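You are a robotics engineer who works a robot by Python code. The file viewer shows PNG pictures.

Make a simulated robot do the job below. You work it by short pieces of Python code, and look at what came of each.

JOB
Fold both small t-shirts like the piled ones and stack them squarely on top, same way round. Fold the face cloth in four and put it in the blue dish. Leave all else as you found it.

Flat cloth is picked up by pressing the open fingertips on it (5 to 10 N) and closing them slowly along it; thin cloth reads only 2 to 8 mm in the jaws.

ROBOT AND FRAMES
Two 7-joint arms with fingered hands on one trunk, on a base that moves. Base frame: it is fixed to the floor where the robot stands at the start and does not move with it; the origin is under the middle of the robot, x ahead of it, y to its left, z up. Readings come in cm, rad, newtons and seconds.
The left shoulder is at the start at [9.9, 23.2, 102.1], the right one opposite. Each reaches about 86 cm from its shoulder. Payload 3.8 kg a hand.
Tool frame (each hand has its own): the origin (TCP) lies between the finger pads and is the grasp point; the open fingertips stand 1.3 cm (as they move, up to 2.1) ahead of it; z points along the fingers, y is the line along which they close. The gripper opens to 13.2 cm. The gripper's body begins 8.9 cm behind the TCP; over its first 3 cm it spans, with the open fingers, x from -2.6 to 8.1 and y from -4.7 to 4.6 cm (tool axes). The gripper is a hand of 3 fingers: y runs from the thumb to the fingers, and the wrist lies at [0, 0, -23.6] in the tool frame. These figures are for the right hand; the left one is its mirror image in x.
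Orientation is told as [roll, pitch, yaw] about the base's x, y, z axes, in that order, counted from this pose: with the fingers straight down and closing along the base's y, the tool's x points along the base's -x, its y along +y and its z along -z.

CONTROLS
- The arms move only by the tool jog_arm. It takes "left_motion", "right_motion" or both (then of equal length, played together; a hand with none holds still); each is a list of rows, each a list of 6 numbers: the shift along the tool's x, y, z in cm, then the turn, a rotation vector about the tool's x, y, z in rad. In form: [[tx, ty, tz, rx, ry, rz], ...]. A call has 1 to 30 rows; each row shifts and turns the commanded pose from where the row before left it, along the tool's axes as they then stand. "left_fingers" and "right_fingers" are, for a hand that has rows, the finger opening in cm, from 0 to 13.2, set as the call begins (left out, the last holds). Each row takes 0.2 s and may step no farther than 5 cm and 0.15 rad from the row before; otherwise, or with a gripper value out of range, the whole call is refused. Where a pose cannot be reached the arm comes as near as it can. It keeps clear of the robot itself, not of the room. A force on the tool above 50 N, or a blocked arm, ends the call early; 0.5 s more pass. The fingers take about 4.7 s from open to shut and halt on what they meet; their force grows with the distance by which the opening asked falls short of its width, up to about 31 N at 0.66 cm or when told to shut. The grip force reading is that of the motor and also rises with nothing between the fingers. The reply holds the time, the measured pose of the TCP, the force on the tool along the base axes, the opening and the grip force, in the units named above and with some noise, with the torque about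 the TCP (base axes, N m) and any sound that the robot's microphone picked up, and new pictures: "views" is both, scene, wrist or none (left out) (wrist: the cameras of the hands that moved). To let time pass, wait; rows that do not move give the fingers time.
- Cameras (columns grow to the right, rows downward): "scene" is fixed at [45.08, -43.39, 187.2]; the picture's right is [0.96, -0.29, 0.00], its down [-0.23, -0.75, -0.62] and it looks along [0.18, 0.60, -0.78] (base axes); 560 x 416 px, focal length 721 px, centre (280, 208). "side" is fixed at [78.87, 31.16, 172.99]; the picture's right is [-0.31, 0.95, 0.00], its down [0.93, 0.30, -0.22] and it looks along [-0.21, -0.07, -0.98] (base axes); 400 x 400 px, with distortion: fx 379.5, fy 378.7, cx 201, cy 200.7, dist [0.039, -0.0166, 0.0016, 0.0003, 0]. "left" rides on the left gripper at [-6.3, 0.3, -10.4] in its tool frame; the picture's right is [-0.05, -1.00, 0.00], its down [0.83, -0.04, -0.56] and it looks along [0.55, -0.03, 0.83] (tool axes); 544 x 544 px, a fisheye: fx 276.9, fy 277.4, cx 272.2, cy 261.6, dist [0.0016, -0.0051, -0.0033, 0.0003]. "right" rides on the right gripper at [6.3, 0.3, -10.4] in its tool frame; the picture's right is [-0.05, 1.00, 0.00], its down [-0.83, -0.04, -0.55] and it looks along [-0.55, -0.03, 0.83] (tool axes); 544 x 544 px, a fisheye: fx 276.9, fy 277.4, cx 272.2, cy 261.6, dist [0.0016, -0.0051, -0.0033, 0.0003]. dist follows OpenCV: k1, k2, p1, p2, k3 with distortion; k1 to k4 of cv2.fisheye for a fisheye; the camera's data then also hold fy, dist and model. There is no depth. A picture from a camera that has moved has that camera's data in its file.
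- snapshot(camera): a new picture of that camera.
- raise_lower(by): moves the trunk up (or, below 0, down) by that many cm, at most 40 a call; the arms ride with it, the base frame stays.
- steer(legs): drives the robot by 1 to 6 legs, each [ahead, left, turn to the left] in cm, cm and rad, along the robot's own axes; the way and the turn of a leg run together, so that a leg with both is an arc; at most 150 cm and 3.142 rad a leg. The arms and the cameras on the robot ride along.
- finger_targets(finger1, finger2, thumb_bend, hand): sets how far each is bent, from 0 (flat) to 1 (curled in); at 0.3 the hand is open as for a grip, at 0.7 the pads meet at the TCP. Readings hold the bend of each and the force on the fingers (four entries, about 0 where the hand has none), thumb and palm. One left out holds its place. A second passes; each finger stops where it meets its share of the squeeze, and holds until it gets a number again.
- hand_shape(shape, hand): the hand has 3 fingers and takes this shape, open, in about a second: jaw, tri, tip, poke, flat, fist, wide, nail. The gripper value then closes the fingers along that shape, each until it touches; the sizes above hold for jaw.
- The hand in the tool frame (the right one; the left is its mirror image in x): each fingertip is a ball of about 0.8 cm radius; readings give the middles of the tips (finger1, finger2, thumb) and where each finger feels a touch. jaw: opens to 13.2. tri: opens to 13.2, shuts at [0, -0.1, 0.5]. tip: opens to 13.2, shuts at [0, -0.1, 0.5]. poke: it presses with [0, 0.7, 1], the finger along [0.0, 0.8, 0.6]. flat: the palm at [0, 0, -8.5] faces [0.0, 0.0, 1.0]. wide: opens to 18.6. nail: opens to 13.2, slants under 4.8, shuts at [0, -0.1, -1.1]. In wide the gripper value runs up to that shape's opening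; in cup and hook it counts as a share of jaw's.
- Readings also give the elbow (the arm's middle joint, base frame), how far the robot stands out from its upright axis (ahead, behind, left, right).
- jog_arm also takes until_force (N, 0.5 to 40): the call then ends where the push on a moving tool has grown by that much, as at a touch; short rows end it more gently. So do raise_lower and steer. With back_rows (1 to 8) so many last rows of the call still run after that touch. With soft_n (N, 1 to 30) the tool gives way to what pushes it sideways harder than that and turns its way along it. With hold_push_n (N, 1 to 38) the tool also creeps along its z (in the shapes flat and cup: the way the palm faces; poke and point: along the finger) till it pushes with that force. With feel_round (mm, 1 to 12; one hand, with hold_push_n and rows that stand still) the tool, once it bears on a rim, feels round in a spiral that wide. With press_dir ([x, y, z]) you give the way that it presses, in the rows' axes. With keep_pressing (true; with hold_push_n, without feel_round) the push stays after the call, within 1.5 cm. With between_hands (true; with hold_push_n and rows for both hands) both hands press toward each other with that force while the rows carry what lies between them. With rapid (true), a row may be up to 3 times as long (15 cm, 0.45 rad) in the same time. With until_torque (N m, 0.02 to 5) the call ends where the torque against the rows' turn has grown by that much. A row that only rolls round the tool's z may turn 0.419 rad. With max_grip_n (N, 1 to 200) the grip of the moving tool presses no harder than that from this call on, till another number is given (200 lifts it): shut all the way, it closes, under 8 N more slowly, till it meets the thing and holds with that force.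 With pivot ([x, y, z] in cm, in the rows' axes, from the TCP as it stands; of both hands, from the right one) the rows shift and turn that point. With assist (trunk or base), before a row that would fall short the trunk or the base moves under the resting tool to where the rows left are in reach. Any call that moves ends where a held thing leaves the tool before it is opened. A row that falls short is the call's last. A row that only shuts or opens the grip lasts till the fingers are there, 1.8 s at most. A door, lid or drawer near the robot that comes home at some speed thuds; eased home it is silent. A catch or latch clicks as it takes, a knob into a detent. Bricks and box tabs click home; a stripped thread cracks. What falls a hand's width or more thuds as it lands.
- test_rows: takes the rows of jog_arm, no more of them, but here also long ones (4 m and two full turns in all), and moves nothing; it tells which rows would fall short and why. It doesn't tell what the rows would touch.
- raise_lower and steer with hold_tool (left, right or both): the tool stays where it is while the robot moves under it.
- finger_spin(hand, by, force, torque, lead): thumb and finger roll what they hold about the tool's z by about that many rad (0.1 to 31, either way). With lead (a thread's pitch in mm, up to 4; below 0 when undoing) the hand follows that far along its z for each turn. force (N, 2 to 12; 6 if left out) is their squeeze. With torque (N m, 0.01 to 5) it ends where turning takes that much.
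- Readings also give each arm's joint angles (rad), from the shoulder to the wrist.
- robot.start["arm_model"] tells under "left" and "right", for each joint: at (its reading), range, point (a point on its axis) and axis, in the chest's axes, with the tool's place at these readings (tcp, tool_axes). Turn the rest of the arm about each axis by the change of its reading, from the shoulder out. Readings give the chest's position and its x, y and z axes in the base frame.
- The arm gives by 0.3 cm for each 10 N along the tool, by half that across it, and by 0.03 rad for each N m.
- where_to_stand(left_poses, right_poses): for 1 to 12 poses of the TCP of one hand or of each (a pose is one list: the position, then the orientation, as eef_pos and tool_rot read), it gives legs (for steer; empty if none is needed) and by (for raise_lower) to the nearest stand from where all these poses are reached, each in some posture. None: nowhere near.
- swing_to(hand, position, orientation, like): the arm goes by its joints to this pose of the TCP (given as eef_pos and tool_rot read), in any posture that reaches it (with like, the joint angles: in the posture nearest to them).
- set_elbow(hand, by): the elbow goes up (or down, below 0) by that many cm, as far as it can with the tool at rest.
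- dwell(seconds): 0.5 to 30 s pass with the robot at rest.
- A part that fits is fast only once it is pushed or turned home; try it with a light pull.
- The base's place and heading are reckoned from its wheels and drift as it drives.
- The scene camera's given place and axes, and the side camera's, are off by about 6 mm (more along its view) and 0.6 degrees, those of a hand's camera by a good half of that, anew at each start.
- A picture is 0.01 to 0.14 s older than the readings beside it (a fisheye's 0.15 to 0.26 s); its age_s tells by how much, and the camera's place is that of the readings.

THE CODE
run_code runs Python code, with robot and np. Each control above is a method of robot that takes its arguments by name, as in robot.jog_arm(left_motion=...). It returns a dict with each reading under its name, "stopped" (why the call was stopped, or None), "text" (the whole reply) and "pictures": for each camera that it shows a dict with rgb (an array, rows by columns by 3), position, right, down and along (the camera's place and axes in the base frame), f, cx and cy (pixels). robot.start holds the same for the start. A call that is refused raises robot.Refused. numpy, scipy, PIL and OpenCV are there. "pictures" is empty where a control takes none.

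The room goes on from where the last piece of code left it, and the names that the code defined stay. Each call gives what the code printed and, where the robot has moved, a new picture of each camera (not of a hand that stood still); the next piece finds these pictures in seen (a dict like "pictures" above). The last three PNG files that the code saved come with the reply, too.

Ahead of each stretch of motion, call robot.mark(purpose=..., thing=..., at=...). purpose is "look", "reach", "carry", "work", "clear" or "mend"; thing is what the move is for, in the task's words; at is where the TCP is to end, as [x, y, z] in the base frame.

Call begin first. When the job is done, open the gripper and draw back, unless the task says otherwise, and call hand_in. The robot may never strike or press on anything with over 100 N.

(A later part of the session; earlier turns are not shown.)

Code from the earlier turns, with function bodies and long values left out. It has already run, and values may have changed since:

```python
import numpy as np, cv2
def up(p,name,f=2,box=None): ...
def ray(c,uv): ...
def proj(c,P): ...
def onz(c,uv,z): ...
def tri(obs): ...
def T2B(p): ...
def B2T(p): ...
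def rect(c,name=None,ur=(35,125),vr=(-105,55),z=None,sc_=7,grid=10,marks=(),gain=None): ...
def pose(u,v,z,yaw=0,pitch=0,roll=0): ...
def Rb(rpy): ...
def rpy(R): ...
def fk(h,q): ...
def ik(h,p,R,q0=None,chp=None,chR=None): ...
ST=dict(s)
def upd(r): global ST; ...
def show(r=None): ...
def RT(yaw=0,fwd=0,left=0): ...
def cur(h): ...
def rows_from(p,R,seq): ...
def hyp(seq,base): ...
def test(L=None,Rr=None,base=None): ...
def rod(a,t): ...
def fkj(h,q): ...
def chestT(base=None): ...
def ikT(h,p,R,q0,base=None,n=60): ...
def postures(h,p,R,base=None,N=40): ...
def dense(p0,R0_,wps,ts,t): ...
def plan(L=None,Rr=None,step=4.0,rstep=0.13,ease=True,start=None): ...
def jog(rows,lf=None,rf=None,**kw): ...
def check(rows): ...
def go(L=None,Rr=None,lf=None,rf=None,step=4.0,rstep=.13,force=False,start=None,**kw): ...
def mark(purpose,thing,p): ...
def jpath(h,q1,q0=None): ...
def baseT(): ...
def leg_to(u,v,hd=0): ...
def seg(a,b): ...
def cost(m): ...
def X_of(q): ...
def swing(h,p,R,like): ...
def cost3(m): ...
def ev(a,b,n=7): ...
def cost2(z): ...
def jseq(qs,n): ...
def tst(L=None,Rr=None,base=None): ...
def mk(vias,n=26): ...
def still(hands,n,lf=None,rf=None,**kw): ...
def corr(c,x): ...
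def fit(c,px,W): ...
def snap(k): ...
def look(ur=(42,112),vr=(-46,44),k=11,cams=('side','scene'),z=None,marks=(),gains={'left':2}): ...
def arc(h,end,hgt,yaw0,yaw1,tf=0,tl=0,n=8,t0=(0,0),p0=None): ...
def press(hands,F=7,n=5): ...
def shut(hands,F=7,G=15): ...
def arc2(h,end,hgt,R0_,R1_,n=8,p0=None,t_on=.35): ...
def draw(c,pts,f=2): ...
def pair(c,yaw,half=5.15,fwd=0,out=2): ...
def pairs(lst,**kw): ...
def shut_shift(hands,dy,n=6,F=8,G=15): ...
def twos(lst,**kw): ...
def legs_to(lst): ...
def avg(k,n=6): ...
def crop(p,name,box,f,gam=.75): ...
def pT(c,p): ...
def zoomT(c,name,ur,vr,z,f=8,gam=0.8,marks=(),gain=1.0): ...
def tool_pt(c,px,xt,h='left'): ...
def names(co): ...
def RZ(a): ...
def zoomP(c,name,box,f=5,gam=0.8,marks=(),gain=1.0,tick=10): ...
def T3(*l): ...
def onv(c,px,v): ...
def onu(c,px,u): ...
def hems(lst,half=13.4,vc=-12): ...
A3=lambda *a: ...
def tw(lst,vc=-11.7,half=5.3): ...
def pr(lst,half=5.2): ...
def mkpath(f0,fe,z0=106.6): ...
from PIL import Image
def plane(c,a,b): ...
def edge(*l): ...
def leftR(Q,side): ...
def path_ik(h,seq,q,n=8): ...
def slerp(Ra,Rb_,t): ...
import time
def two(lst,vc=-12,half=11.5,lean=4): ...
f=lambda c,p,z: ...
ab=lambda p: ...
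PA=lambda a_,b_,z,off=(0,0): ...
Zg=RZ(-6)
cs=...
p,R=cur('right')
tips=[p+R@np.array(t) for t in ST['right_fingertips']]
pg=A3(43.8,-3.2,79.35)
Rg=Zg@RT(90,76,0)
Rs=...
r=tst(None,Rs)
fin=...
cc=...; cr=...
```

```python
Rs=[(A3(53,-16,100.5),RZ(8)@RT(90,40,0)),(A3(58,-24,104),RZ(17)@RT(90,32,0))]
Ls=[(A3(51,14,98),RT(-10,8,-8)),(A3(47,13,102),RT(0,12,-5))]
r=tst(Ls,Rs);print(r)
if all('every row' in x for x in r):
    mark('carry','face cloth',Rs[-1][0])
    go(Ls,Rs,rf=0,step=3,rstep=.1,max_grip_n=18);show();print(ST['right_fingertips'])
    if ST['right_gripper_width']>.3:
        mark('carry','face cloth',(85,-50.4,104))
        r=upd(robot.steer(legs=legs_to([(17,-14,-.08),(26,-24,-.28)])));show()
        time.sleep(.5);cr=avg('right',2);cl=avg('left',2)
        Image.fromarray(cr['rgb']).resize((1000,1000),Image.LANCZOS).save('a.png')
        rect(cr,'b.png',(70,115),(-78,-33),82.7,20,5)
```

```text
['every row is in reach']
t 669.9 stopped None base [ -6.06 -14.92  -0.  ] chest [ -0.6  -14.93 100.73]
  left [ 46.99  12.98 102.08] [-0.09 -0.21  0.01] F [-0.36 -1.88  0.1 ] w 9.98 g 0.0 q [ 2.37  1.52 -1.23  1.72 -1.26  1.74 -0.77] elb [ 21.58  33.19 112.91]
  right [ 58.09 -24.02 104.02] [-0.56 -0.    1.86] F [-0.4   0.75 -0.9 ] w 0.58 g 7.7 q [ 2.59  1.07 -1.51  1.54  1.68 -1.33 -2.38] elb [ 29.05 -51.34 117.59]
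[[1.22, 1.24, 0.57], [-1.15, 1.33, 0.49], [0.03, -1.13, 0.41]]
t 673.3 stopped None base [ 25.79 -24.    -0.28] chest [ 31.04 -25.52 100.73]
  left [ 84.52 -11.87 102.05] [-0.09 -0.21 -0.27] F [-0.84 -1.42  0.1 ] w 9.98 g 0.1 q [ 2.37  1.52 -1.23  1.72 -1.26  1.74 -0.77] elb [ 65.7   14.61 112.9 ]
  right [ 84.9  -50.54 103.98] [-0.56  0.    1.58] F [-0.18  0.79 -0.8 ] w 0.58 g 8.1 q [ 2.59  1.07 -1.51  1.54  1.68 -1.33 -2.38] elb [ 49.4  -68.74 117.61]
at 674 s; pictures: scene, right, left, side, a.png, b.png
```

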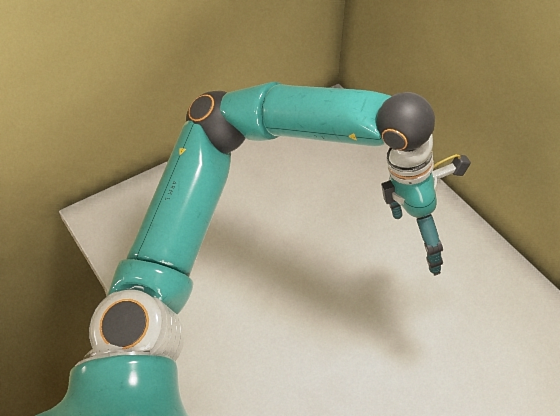

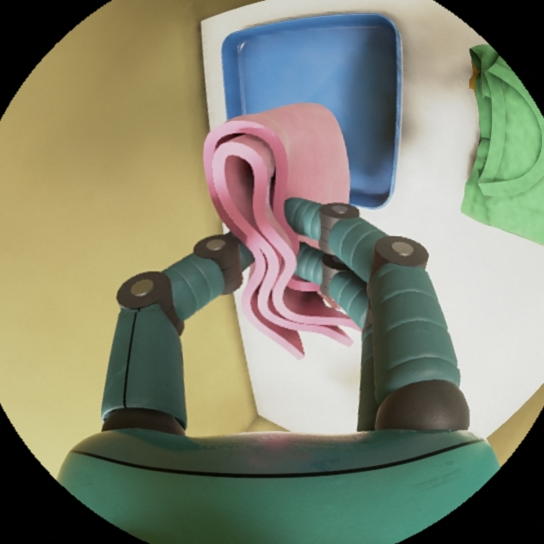

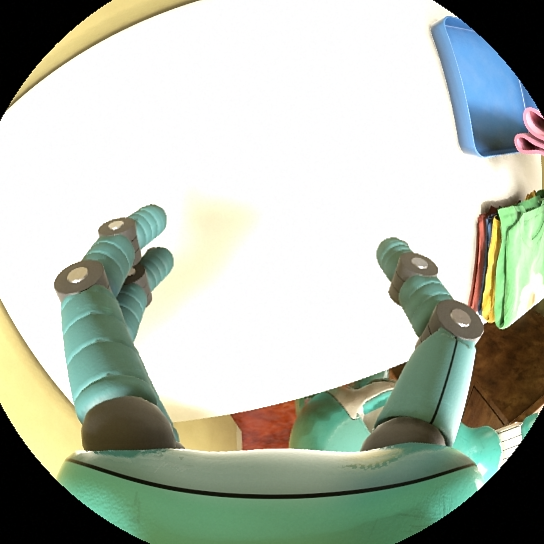

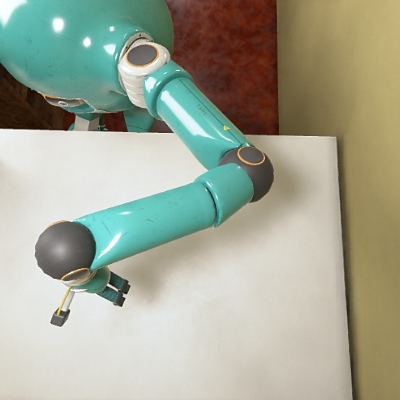

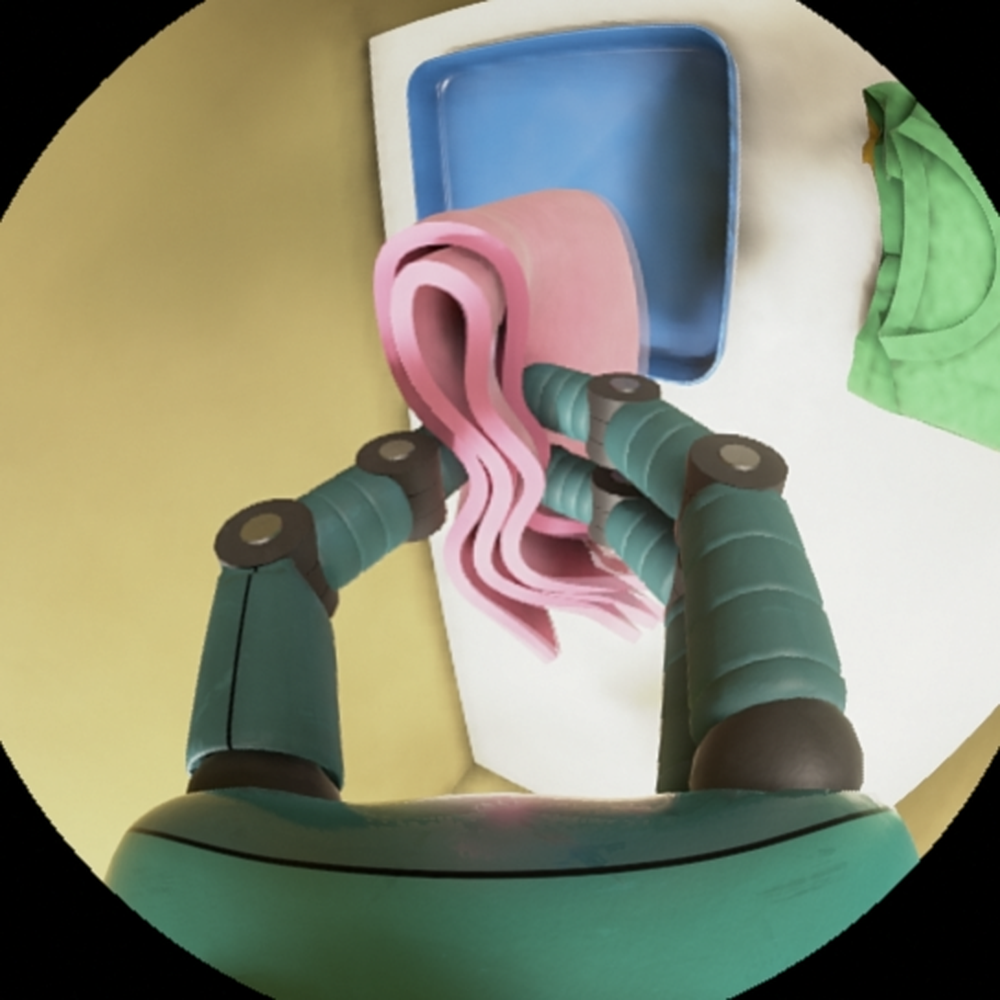

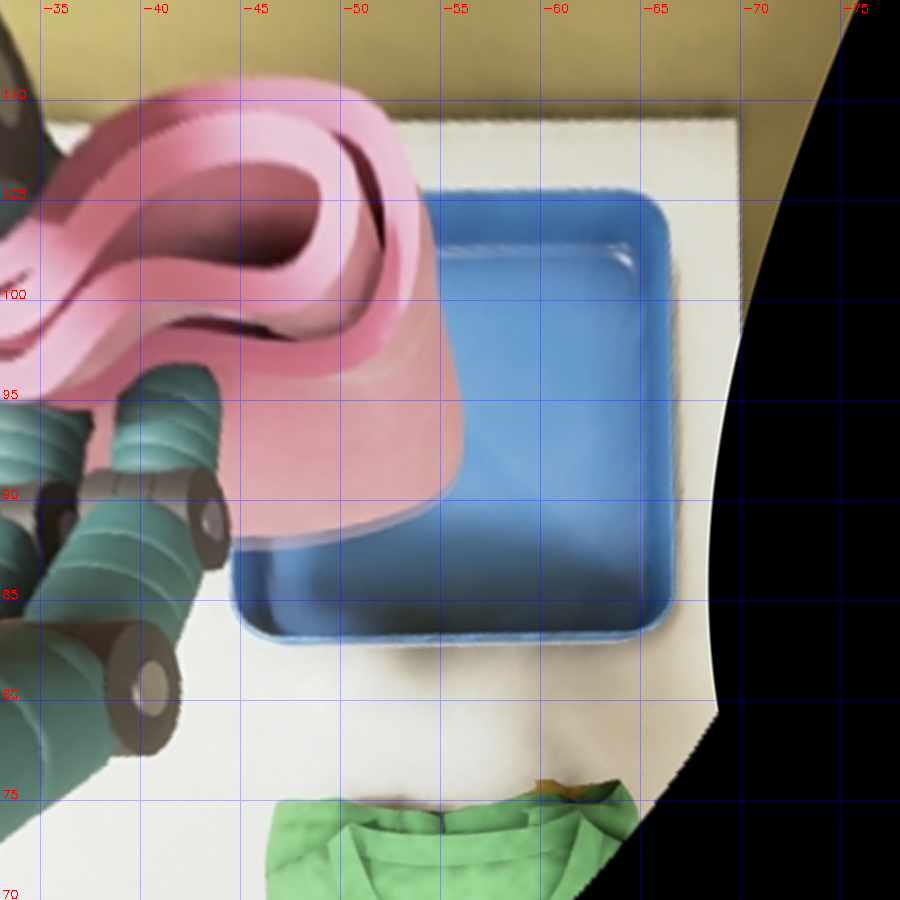

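```python
Zd=RZ(1.5);vd=-57.3
Rs=[(A3(93,-56,99),Zd@RT(90,36,0)),(A3(98.3,vd,93),Zd@RT(90,38,0)),(A3(98.2,vd,90.6),Zd@RT(90,38,0)),(A3(95.6,vd,88.8),Zd@RT(90,40,0)),(A3(92.2,vd,86.4),Zd@RT(90,42,0)),(A3(89.9,vd,84.3),Zd@RT(90,42,0))]
r=tst(None,Rs);print(r)
for o in path_ik('right',Rs,np.array(ST['right_joint angles']),4):print('   ',o)
if all('every row' in x for x in r):
    mark('carry','face cloth',Rs[4][0])
    go(None,Rs[:2],step=2.2,rstep=.07)
    go(None,Rs[2:5],step=1.0,rstep=.05,until_force=5);show()
    time.sleep(.4);cr=avg('right',2);cl=avg('left',2)
    Image.fromarray(cr['rgb']).resize((1000,1000),Image.LANCZOS).save('a.png')
    zoomP(cl,'b.png',(410,0,544,200),f=5,gam=1.2)
```

```text
['every row is in reach']
    (np.float64(0.0), [52.0, -68.0, 114.0], -68, [2.4, 1.0, -1.5, 1.3, 1.6, -1.1, -2.6])
    (np.float64(0.0), [55.0, -66.0, 110.0], -66, [2.3, 0.9, -1.5, 1.1, 1.6, -1.0, -2.7])
    (np.float64(0.0), [55.0, -67.0, 109.0], -67, [2.3, 0.9, -1.6, 1.1, 1.6, -0.9, -2.7])
    (np.float64(0.0), [53.0, -70.0, 109.0], -68, [2.3, 1.0, -1.6, 1.3, 1.4, -0.9, -2.5])
    (np.float64(0.0), [51.0, -72.0, 109.0], -70, [2.2, 1.1, -1.6, 1.6, 1.3, -0.8, -2.3])
    (np.float64(0.0), [49.0, -74.0, 108.0], -73, [2.2, 1.2, -1.7, 1.7, 1.2, -0.8, -2.2])
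t 681.3 stopped None base [ 25.84 -24.04  -0.28] chest [ 31.09 -25.56 100.64]
  left [ 84.56 -11.93 102.04] [-0.09 -0.21 -0.27] F [-0.88 -1.2   0.2 ] w 9.98 g 0.1 q [ 2.37  1.52 -1.23  1.72 -1.26  1.74 -0.77] elb [ 65.75  14.48 112.78]
  right [ 92.21 -57.31  86.3 ] [-0.73  0.    1.6 ] F [-0.09  0.76 -0.6 ] w 0.51 g 7.9 q [ 2.23  1.12 -1.63  1.57  1.28 -0.83 -2.3 ] elb [ 50.72 -72.36 108.3 ]
at 681 s; pictures: scene, right, side, a.png, b.png
```

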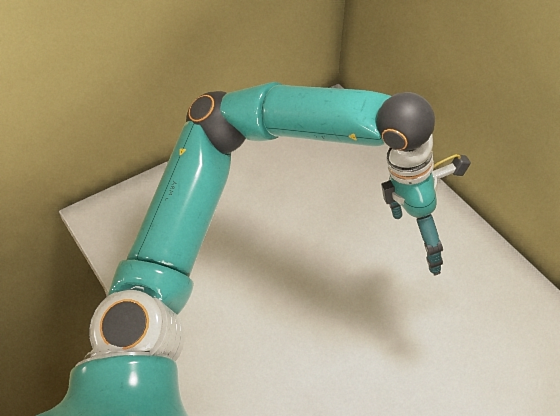

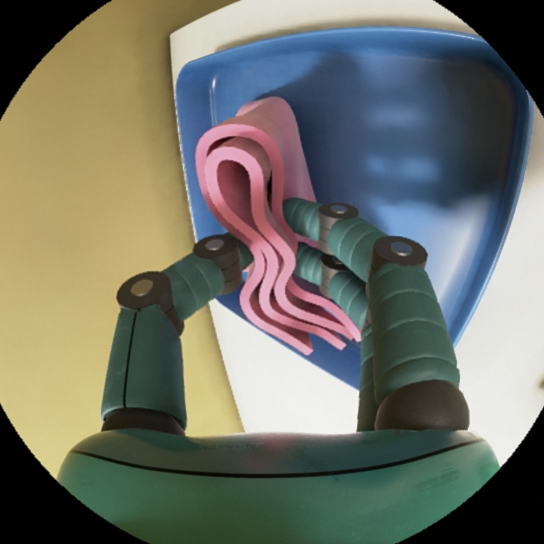

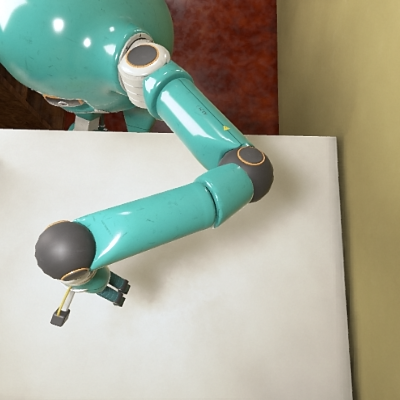

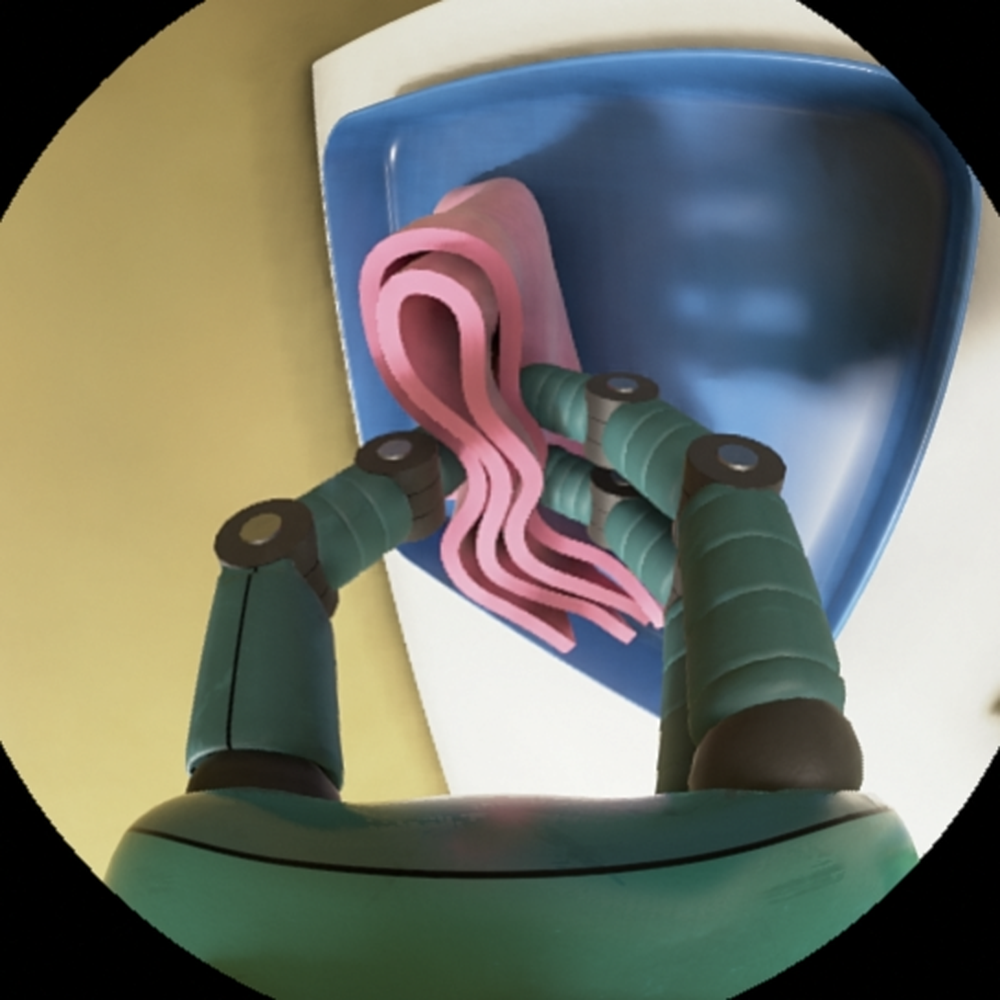

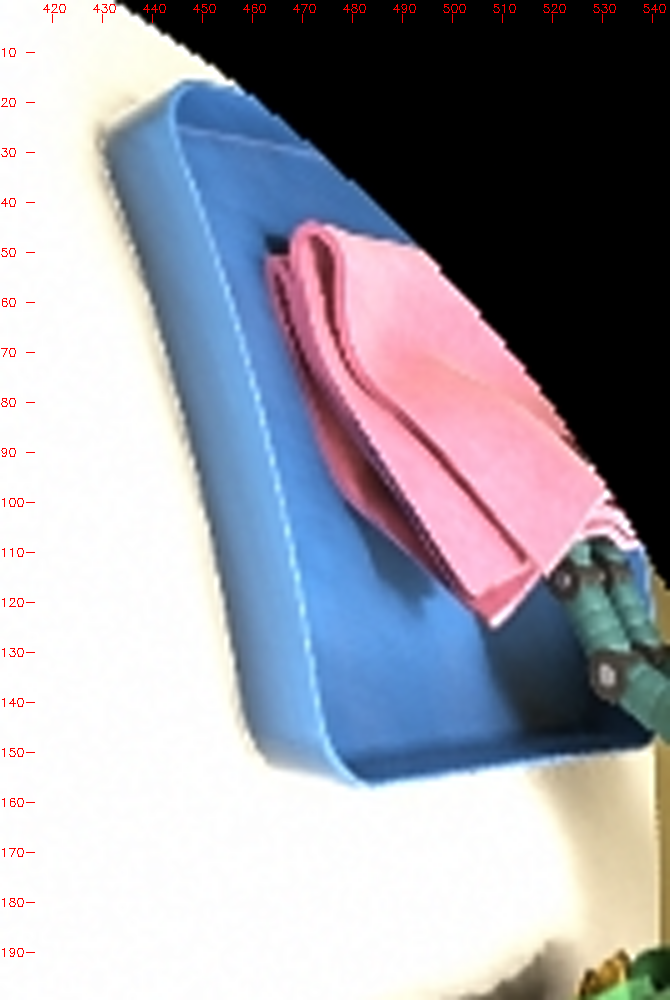

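```python
Rd=Zd@RT(90,42,0)
mark('carry','face cloth',(90.1,vd,84.3))
r=go(None,[(A3(90.1,vd,84.3),Rd)],step=.8,until_force=4);show()
mark('clear','face cloth',(86,vd,86.8))
still(['right'],2,rf=2.6,until_force=5)
go(None,[(A3(86.0,vd,86.8),Rd)],step=1.0,until_force=5);show()
time.sleep(.6);cr=avg('right',2);cl=avg('left',2)
Image.fromarray(cr['rgb']).resize((1000,1000),Image.LANCZOS).save('a.png')
zoomP(cl,'b.png',(410,0,544,200),f=5,gam=1.2)
```

```text
t 683.1 stopped None base [ 25.85 -24.03  -0.28] chest [ 31.09 -25.55 100.64]
  left [ 84.56 -11.92 102.03] [-0.09 -0.21 -0.27] F [-0.69 -1.25  0.2 ] w 9.98 g 0.1 q [ 2.37  1.52 -1.23  1.72 -1.26  1.74 -0.77] elb [ 65.75  14.48 112.78]
  right [ 90.12 -57.32  84.26] [-0.73  0.    1.6 ] F [-0.09  0.76 -0.6 ] w 0.51 g 8.5 q [ 2.2   1.16 -1.64  1.67  1.19 -0.82 -2.21] elb [ 49.63 -73.51 107.71]
t 686.6 stopped None base [ 25.83 -24.01  -0.28] chest [ 31.07 -25.54 100.76]
  left [ 84.56 -11.92 102.04] [-0.09 -0.21 -0.27] F [-0.87 -1.51  0.1 ] w 9.98 g 0.1 q [ 2.37  1.52 -1.23  1.72 -1.26  1.74 -0.77] elb [ 65.69  14.61 112.89]
  right [ 85.93 -57.23  86.77] [-0.74 -0.01  1.6 ] F [-0.15  0.88 -0.3 ] w 2.62 g 0.0 q [ 2.25  1.28 -1.64  1.85  1.18 -0.87 -2.15] elb [ 46.46 -75.36 109.5 ]
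at 687 s; pictures: scene, right, side, a.png, b.png
```

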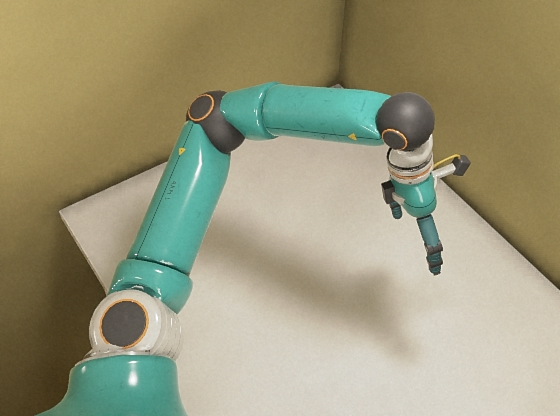

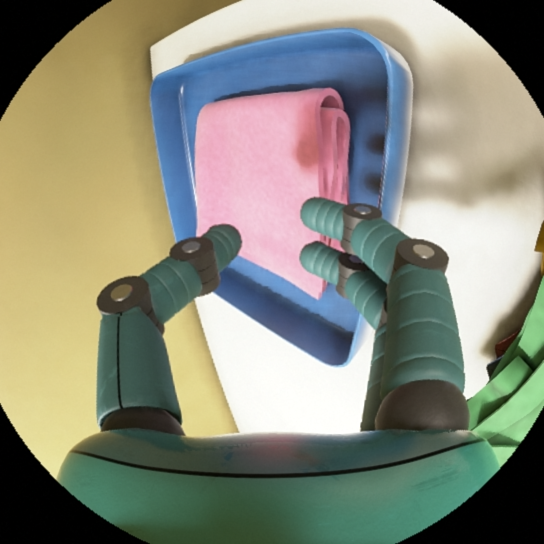

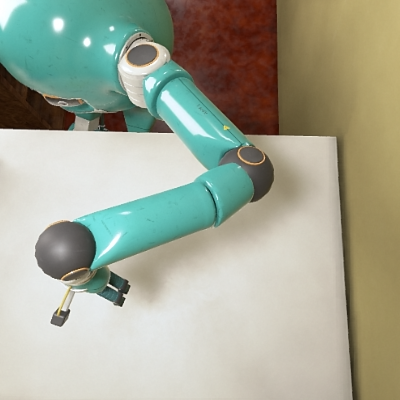

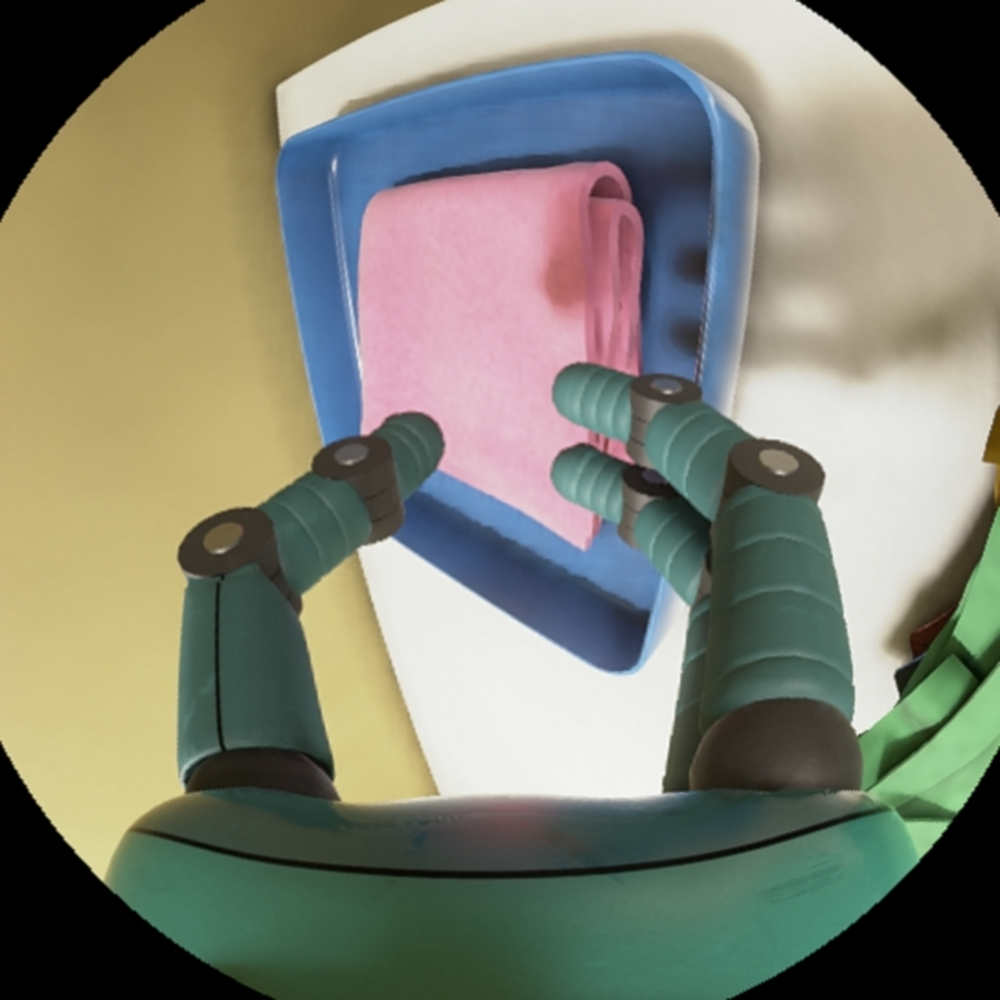

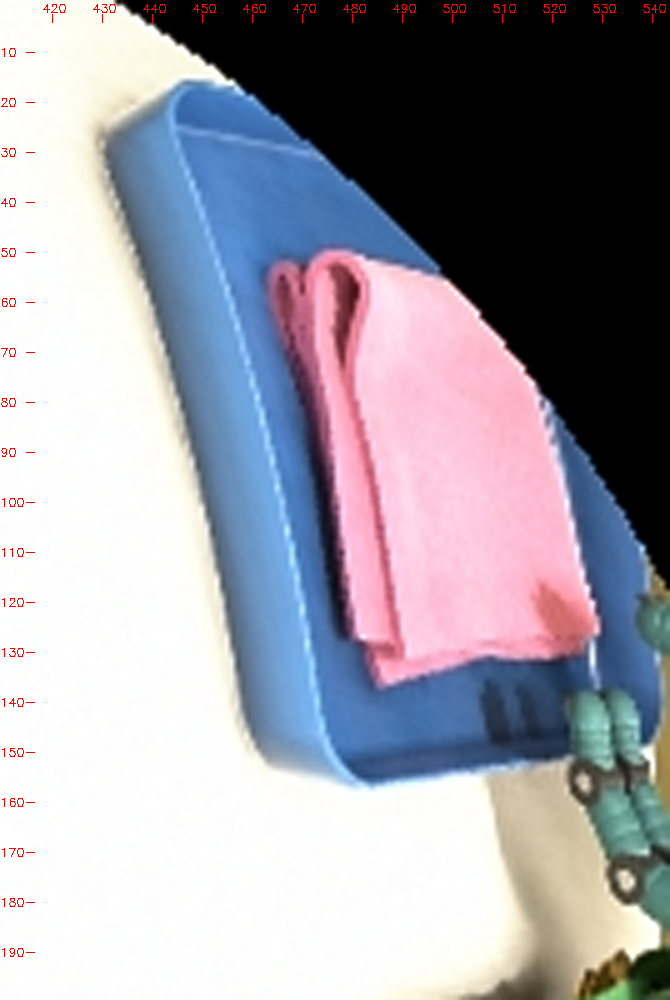

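```python
Rs=[(A3(85,-56.5,94),Zd@RT(90,36,0)),(A3(79,-50,108),Zd@RT(90,18,0))]
r=tst(None,Rs);print(r)
if all('every row' in x for x in r):
    mark('clear','face cloth',Rs[-1][0])
    go(None,Rs,rf=11,step=3,rstep=.1);show()
    time.sleep(1);cr=avg('right',3);cl=avg('left',3)
    Image.fromarray(cr['rgb']).resize((1000,1000),Image.LANCZOS).save('a.png')
    A_=rect(cr,None,(80,110),(-71,-41),80.3,20,5);B_=rect(cr,None,(49,79),(-72,-42),87.5,20,5)
    Image.fromarray(np.hstack([A_,B_])).save('b.png')
    zoomP(cl,'c.png',(410,0,544,350),f=3,gam=1.2,tick=20)
```

```text
['every row is in reach']
t 688.7 stopped None base [ 25.82 -24.02  -0.28] chest [ 31.06 -25.54 100.7 ]
  left [ 84.54 -11.93 102.04] [-0.09 -0.21 -0.27] F [-0.75 -1.45 -0.1 ] w 9.98 g 0.0 q [ 2.37  1.52 -1.23  1.72 -1.26  1.74 -0.77] elb [ 65.76  14.47 112.9 ]
  right [ 78.99 -50.04 108.03] [-0.31  0.    1.6 ] F [-0.11  0.34 -0.2 ] w 10.77 g 0.0 q [ 2.69  1.03 -1.5   1.4   1.92 -1.63 -2.48] elb [ 49.15 -66.79 120.29]
at 689 s; pictures: scene, right, side, a.png, b.png, c.png
```

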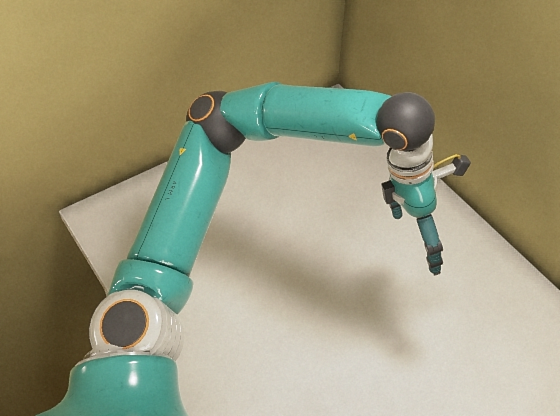

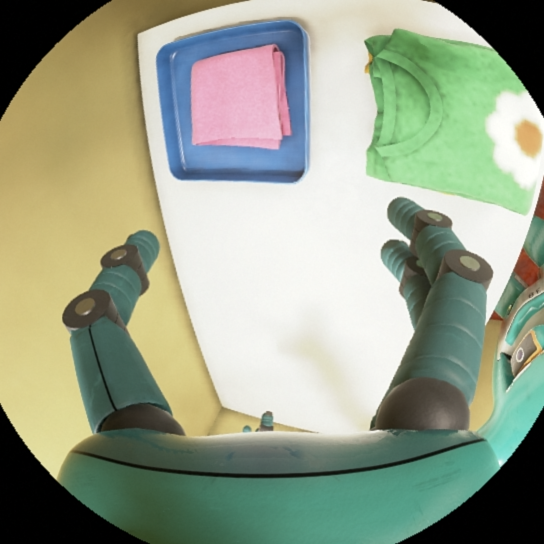

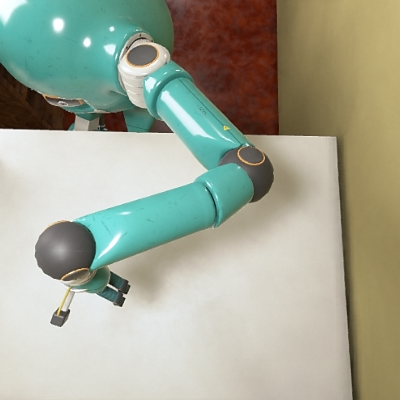

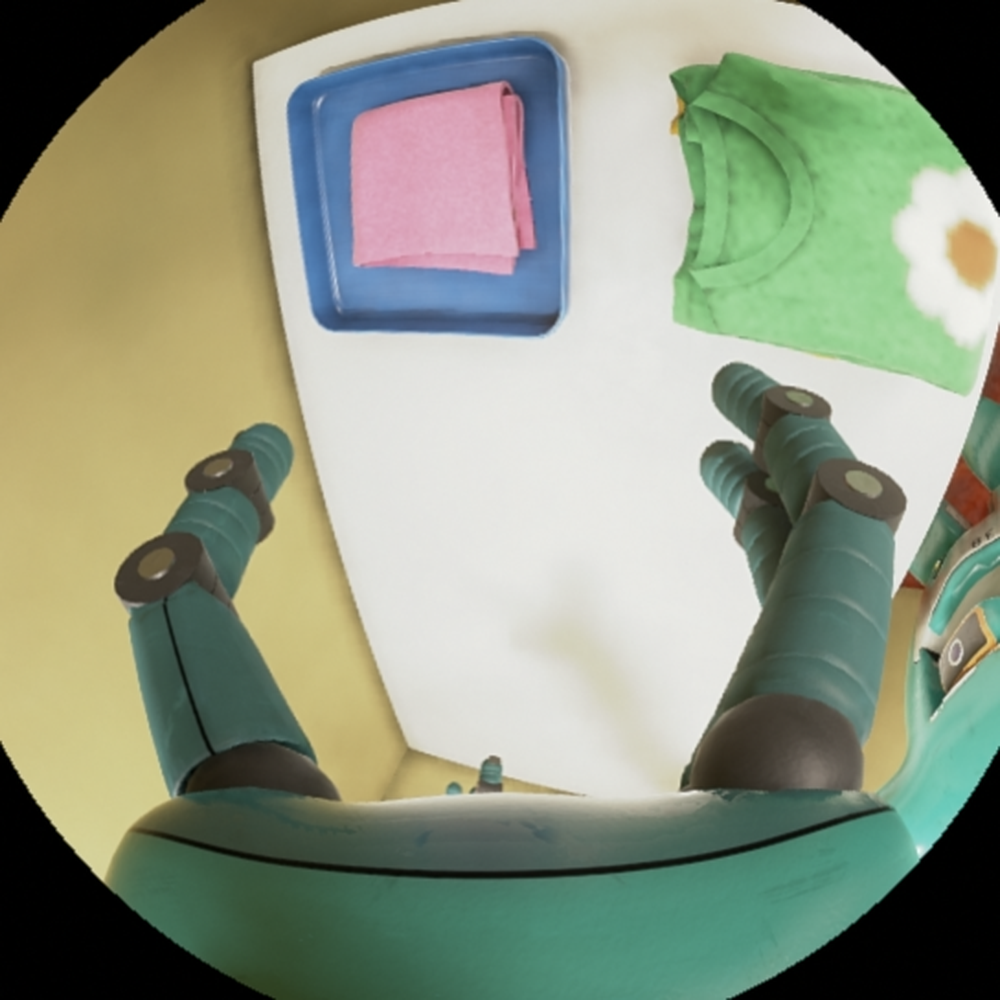

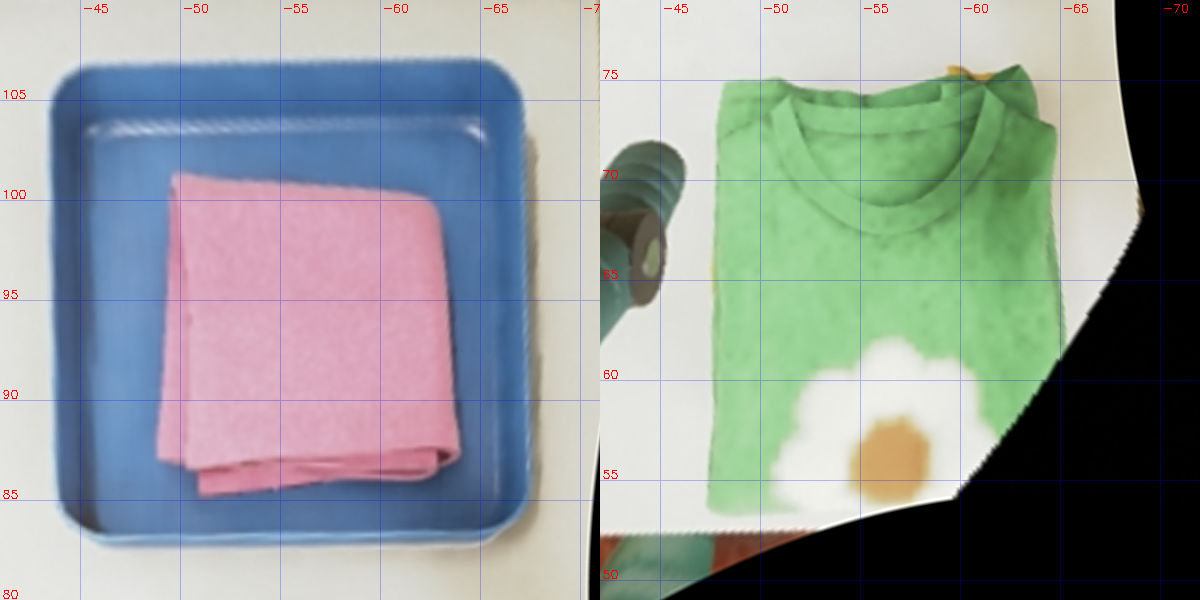

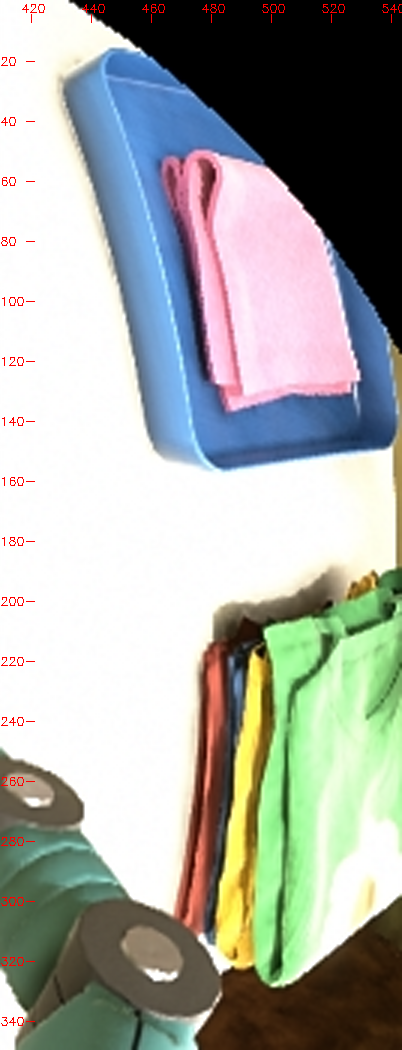

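Request:
hand_in()

```text
Handed in.
```

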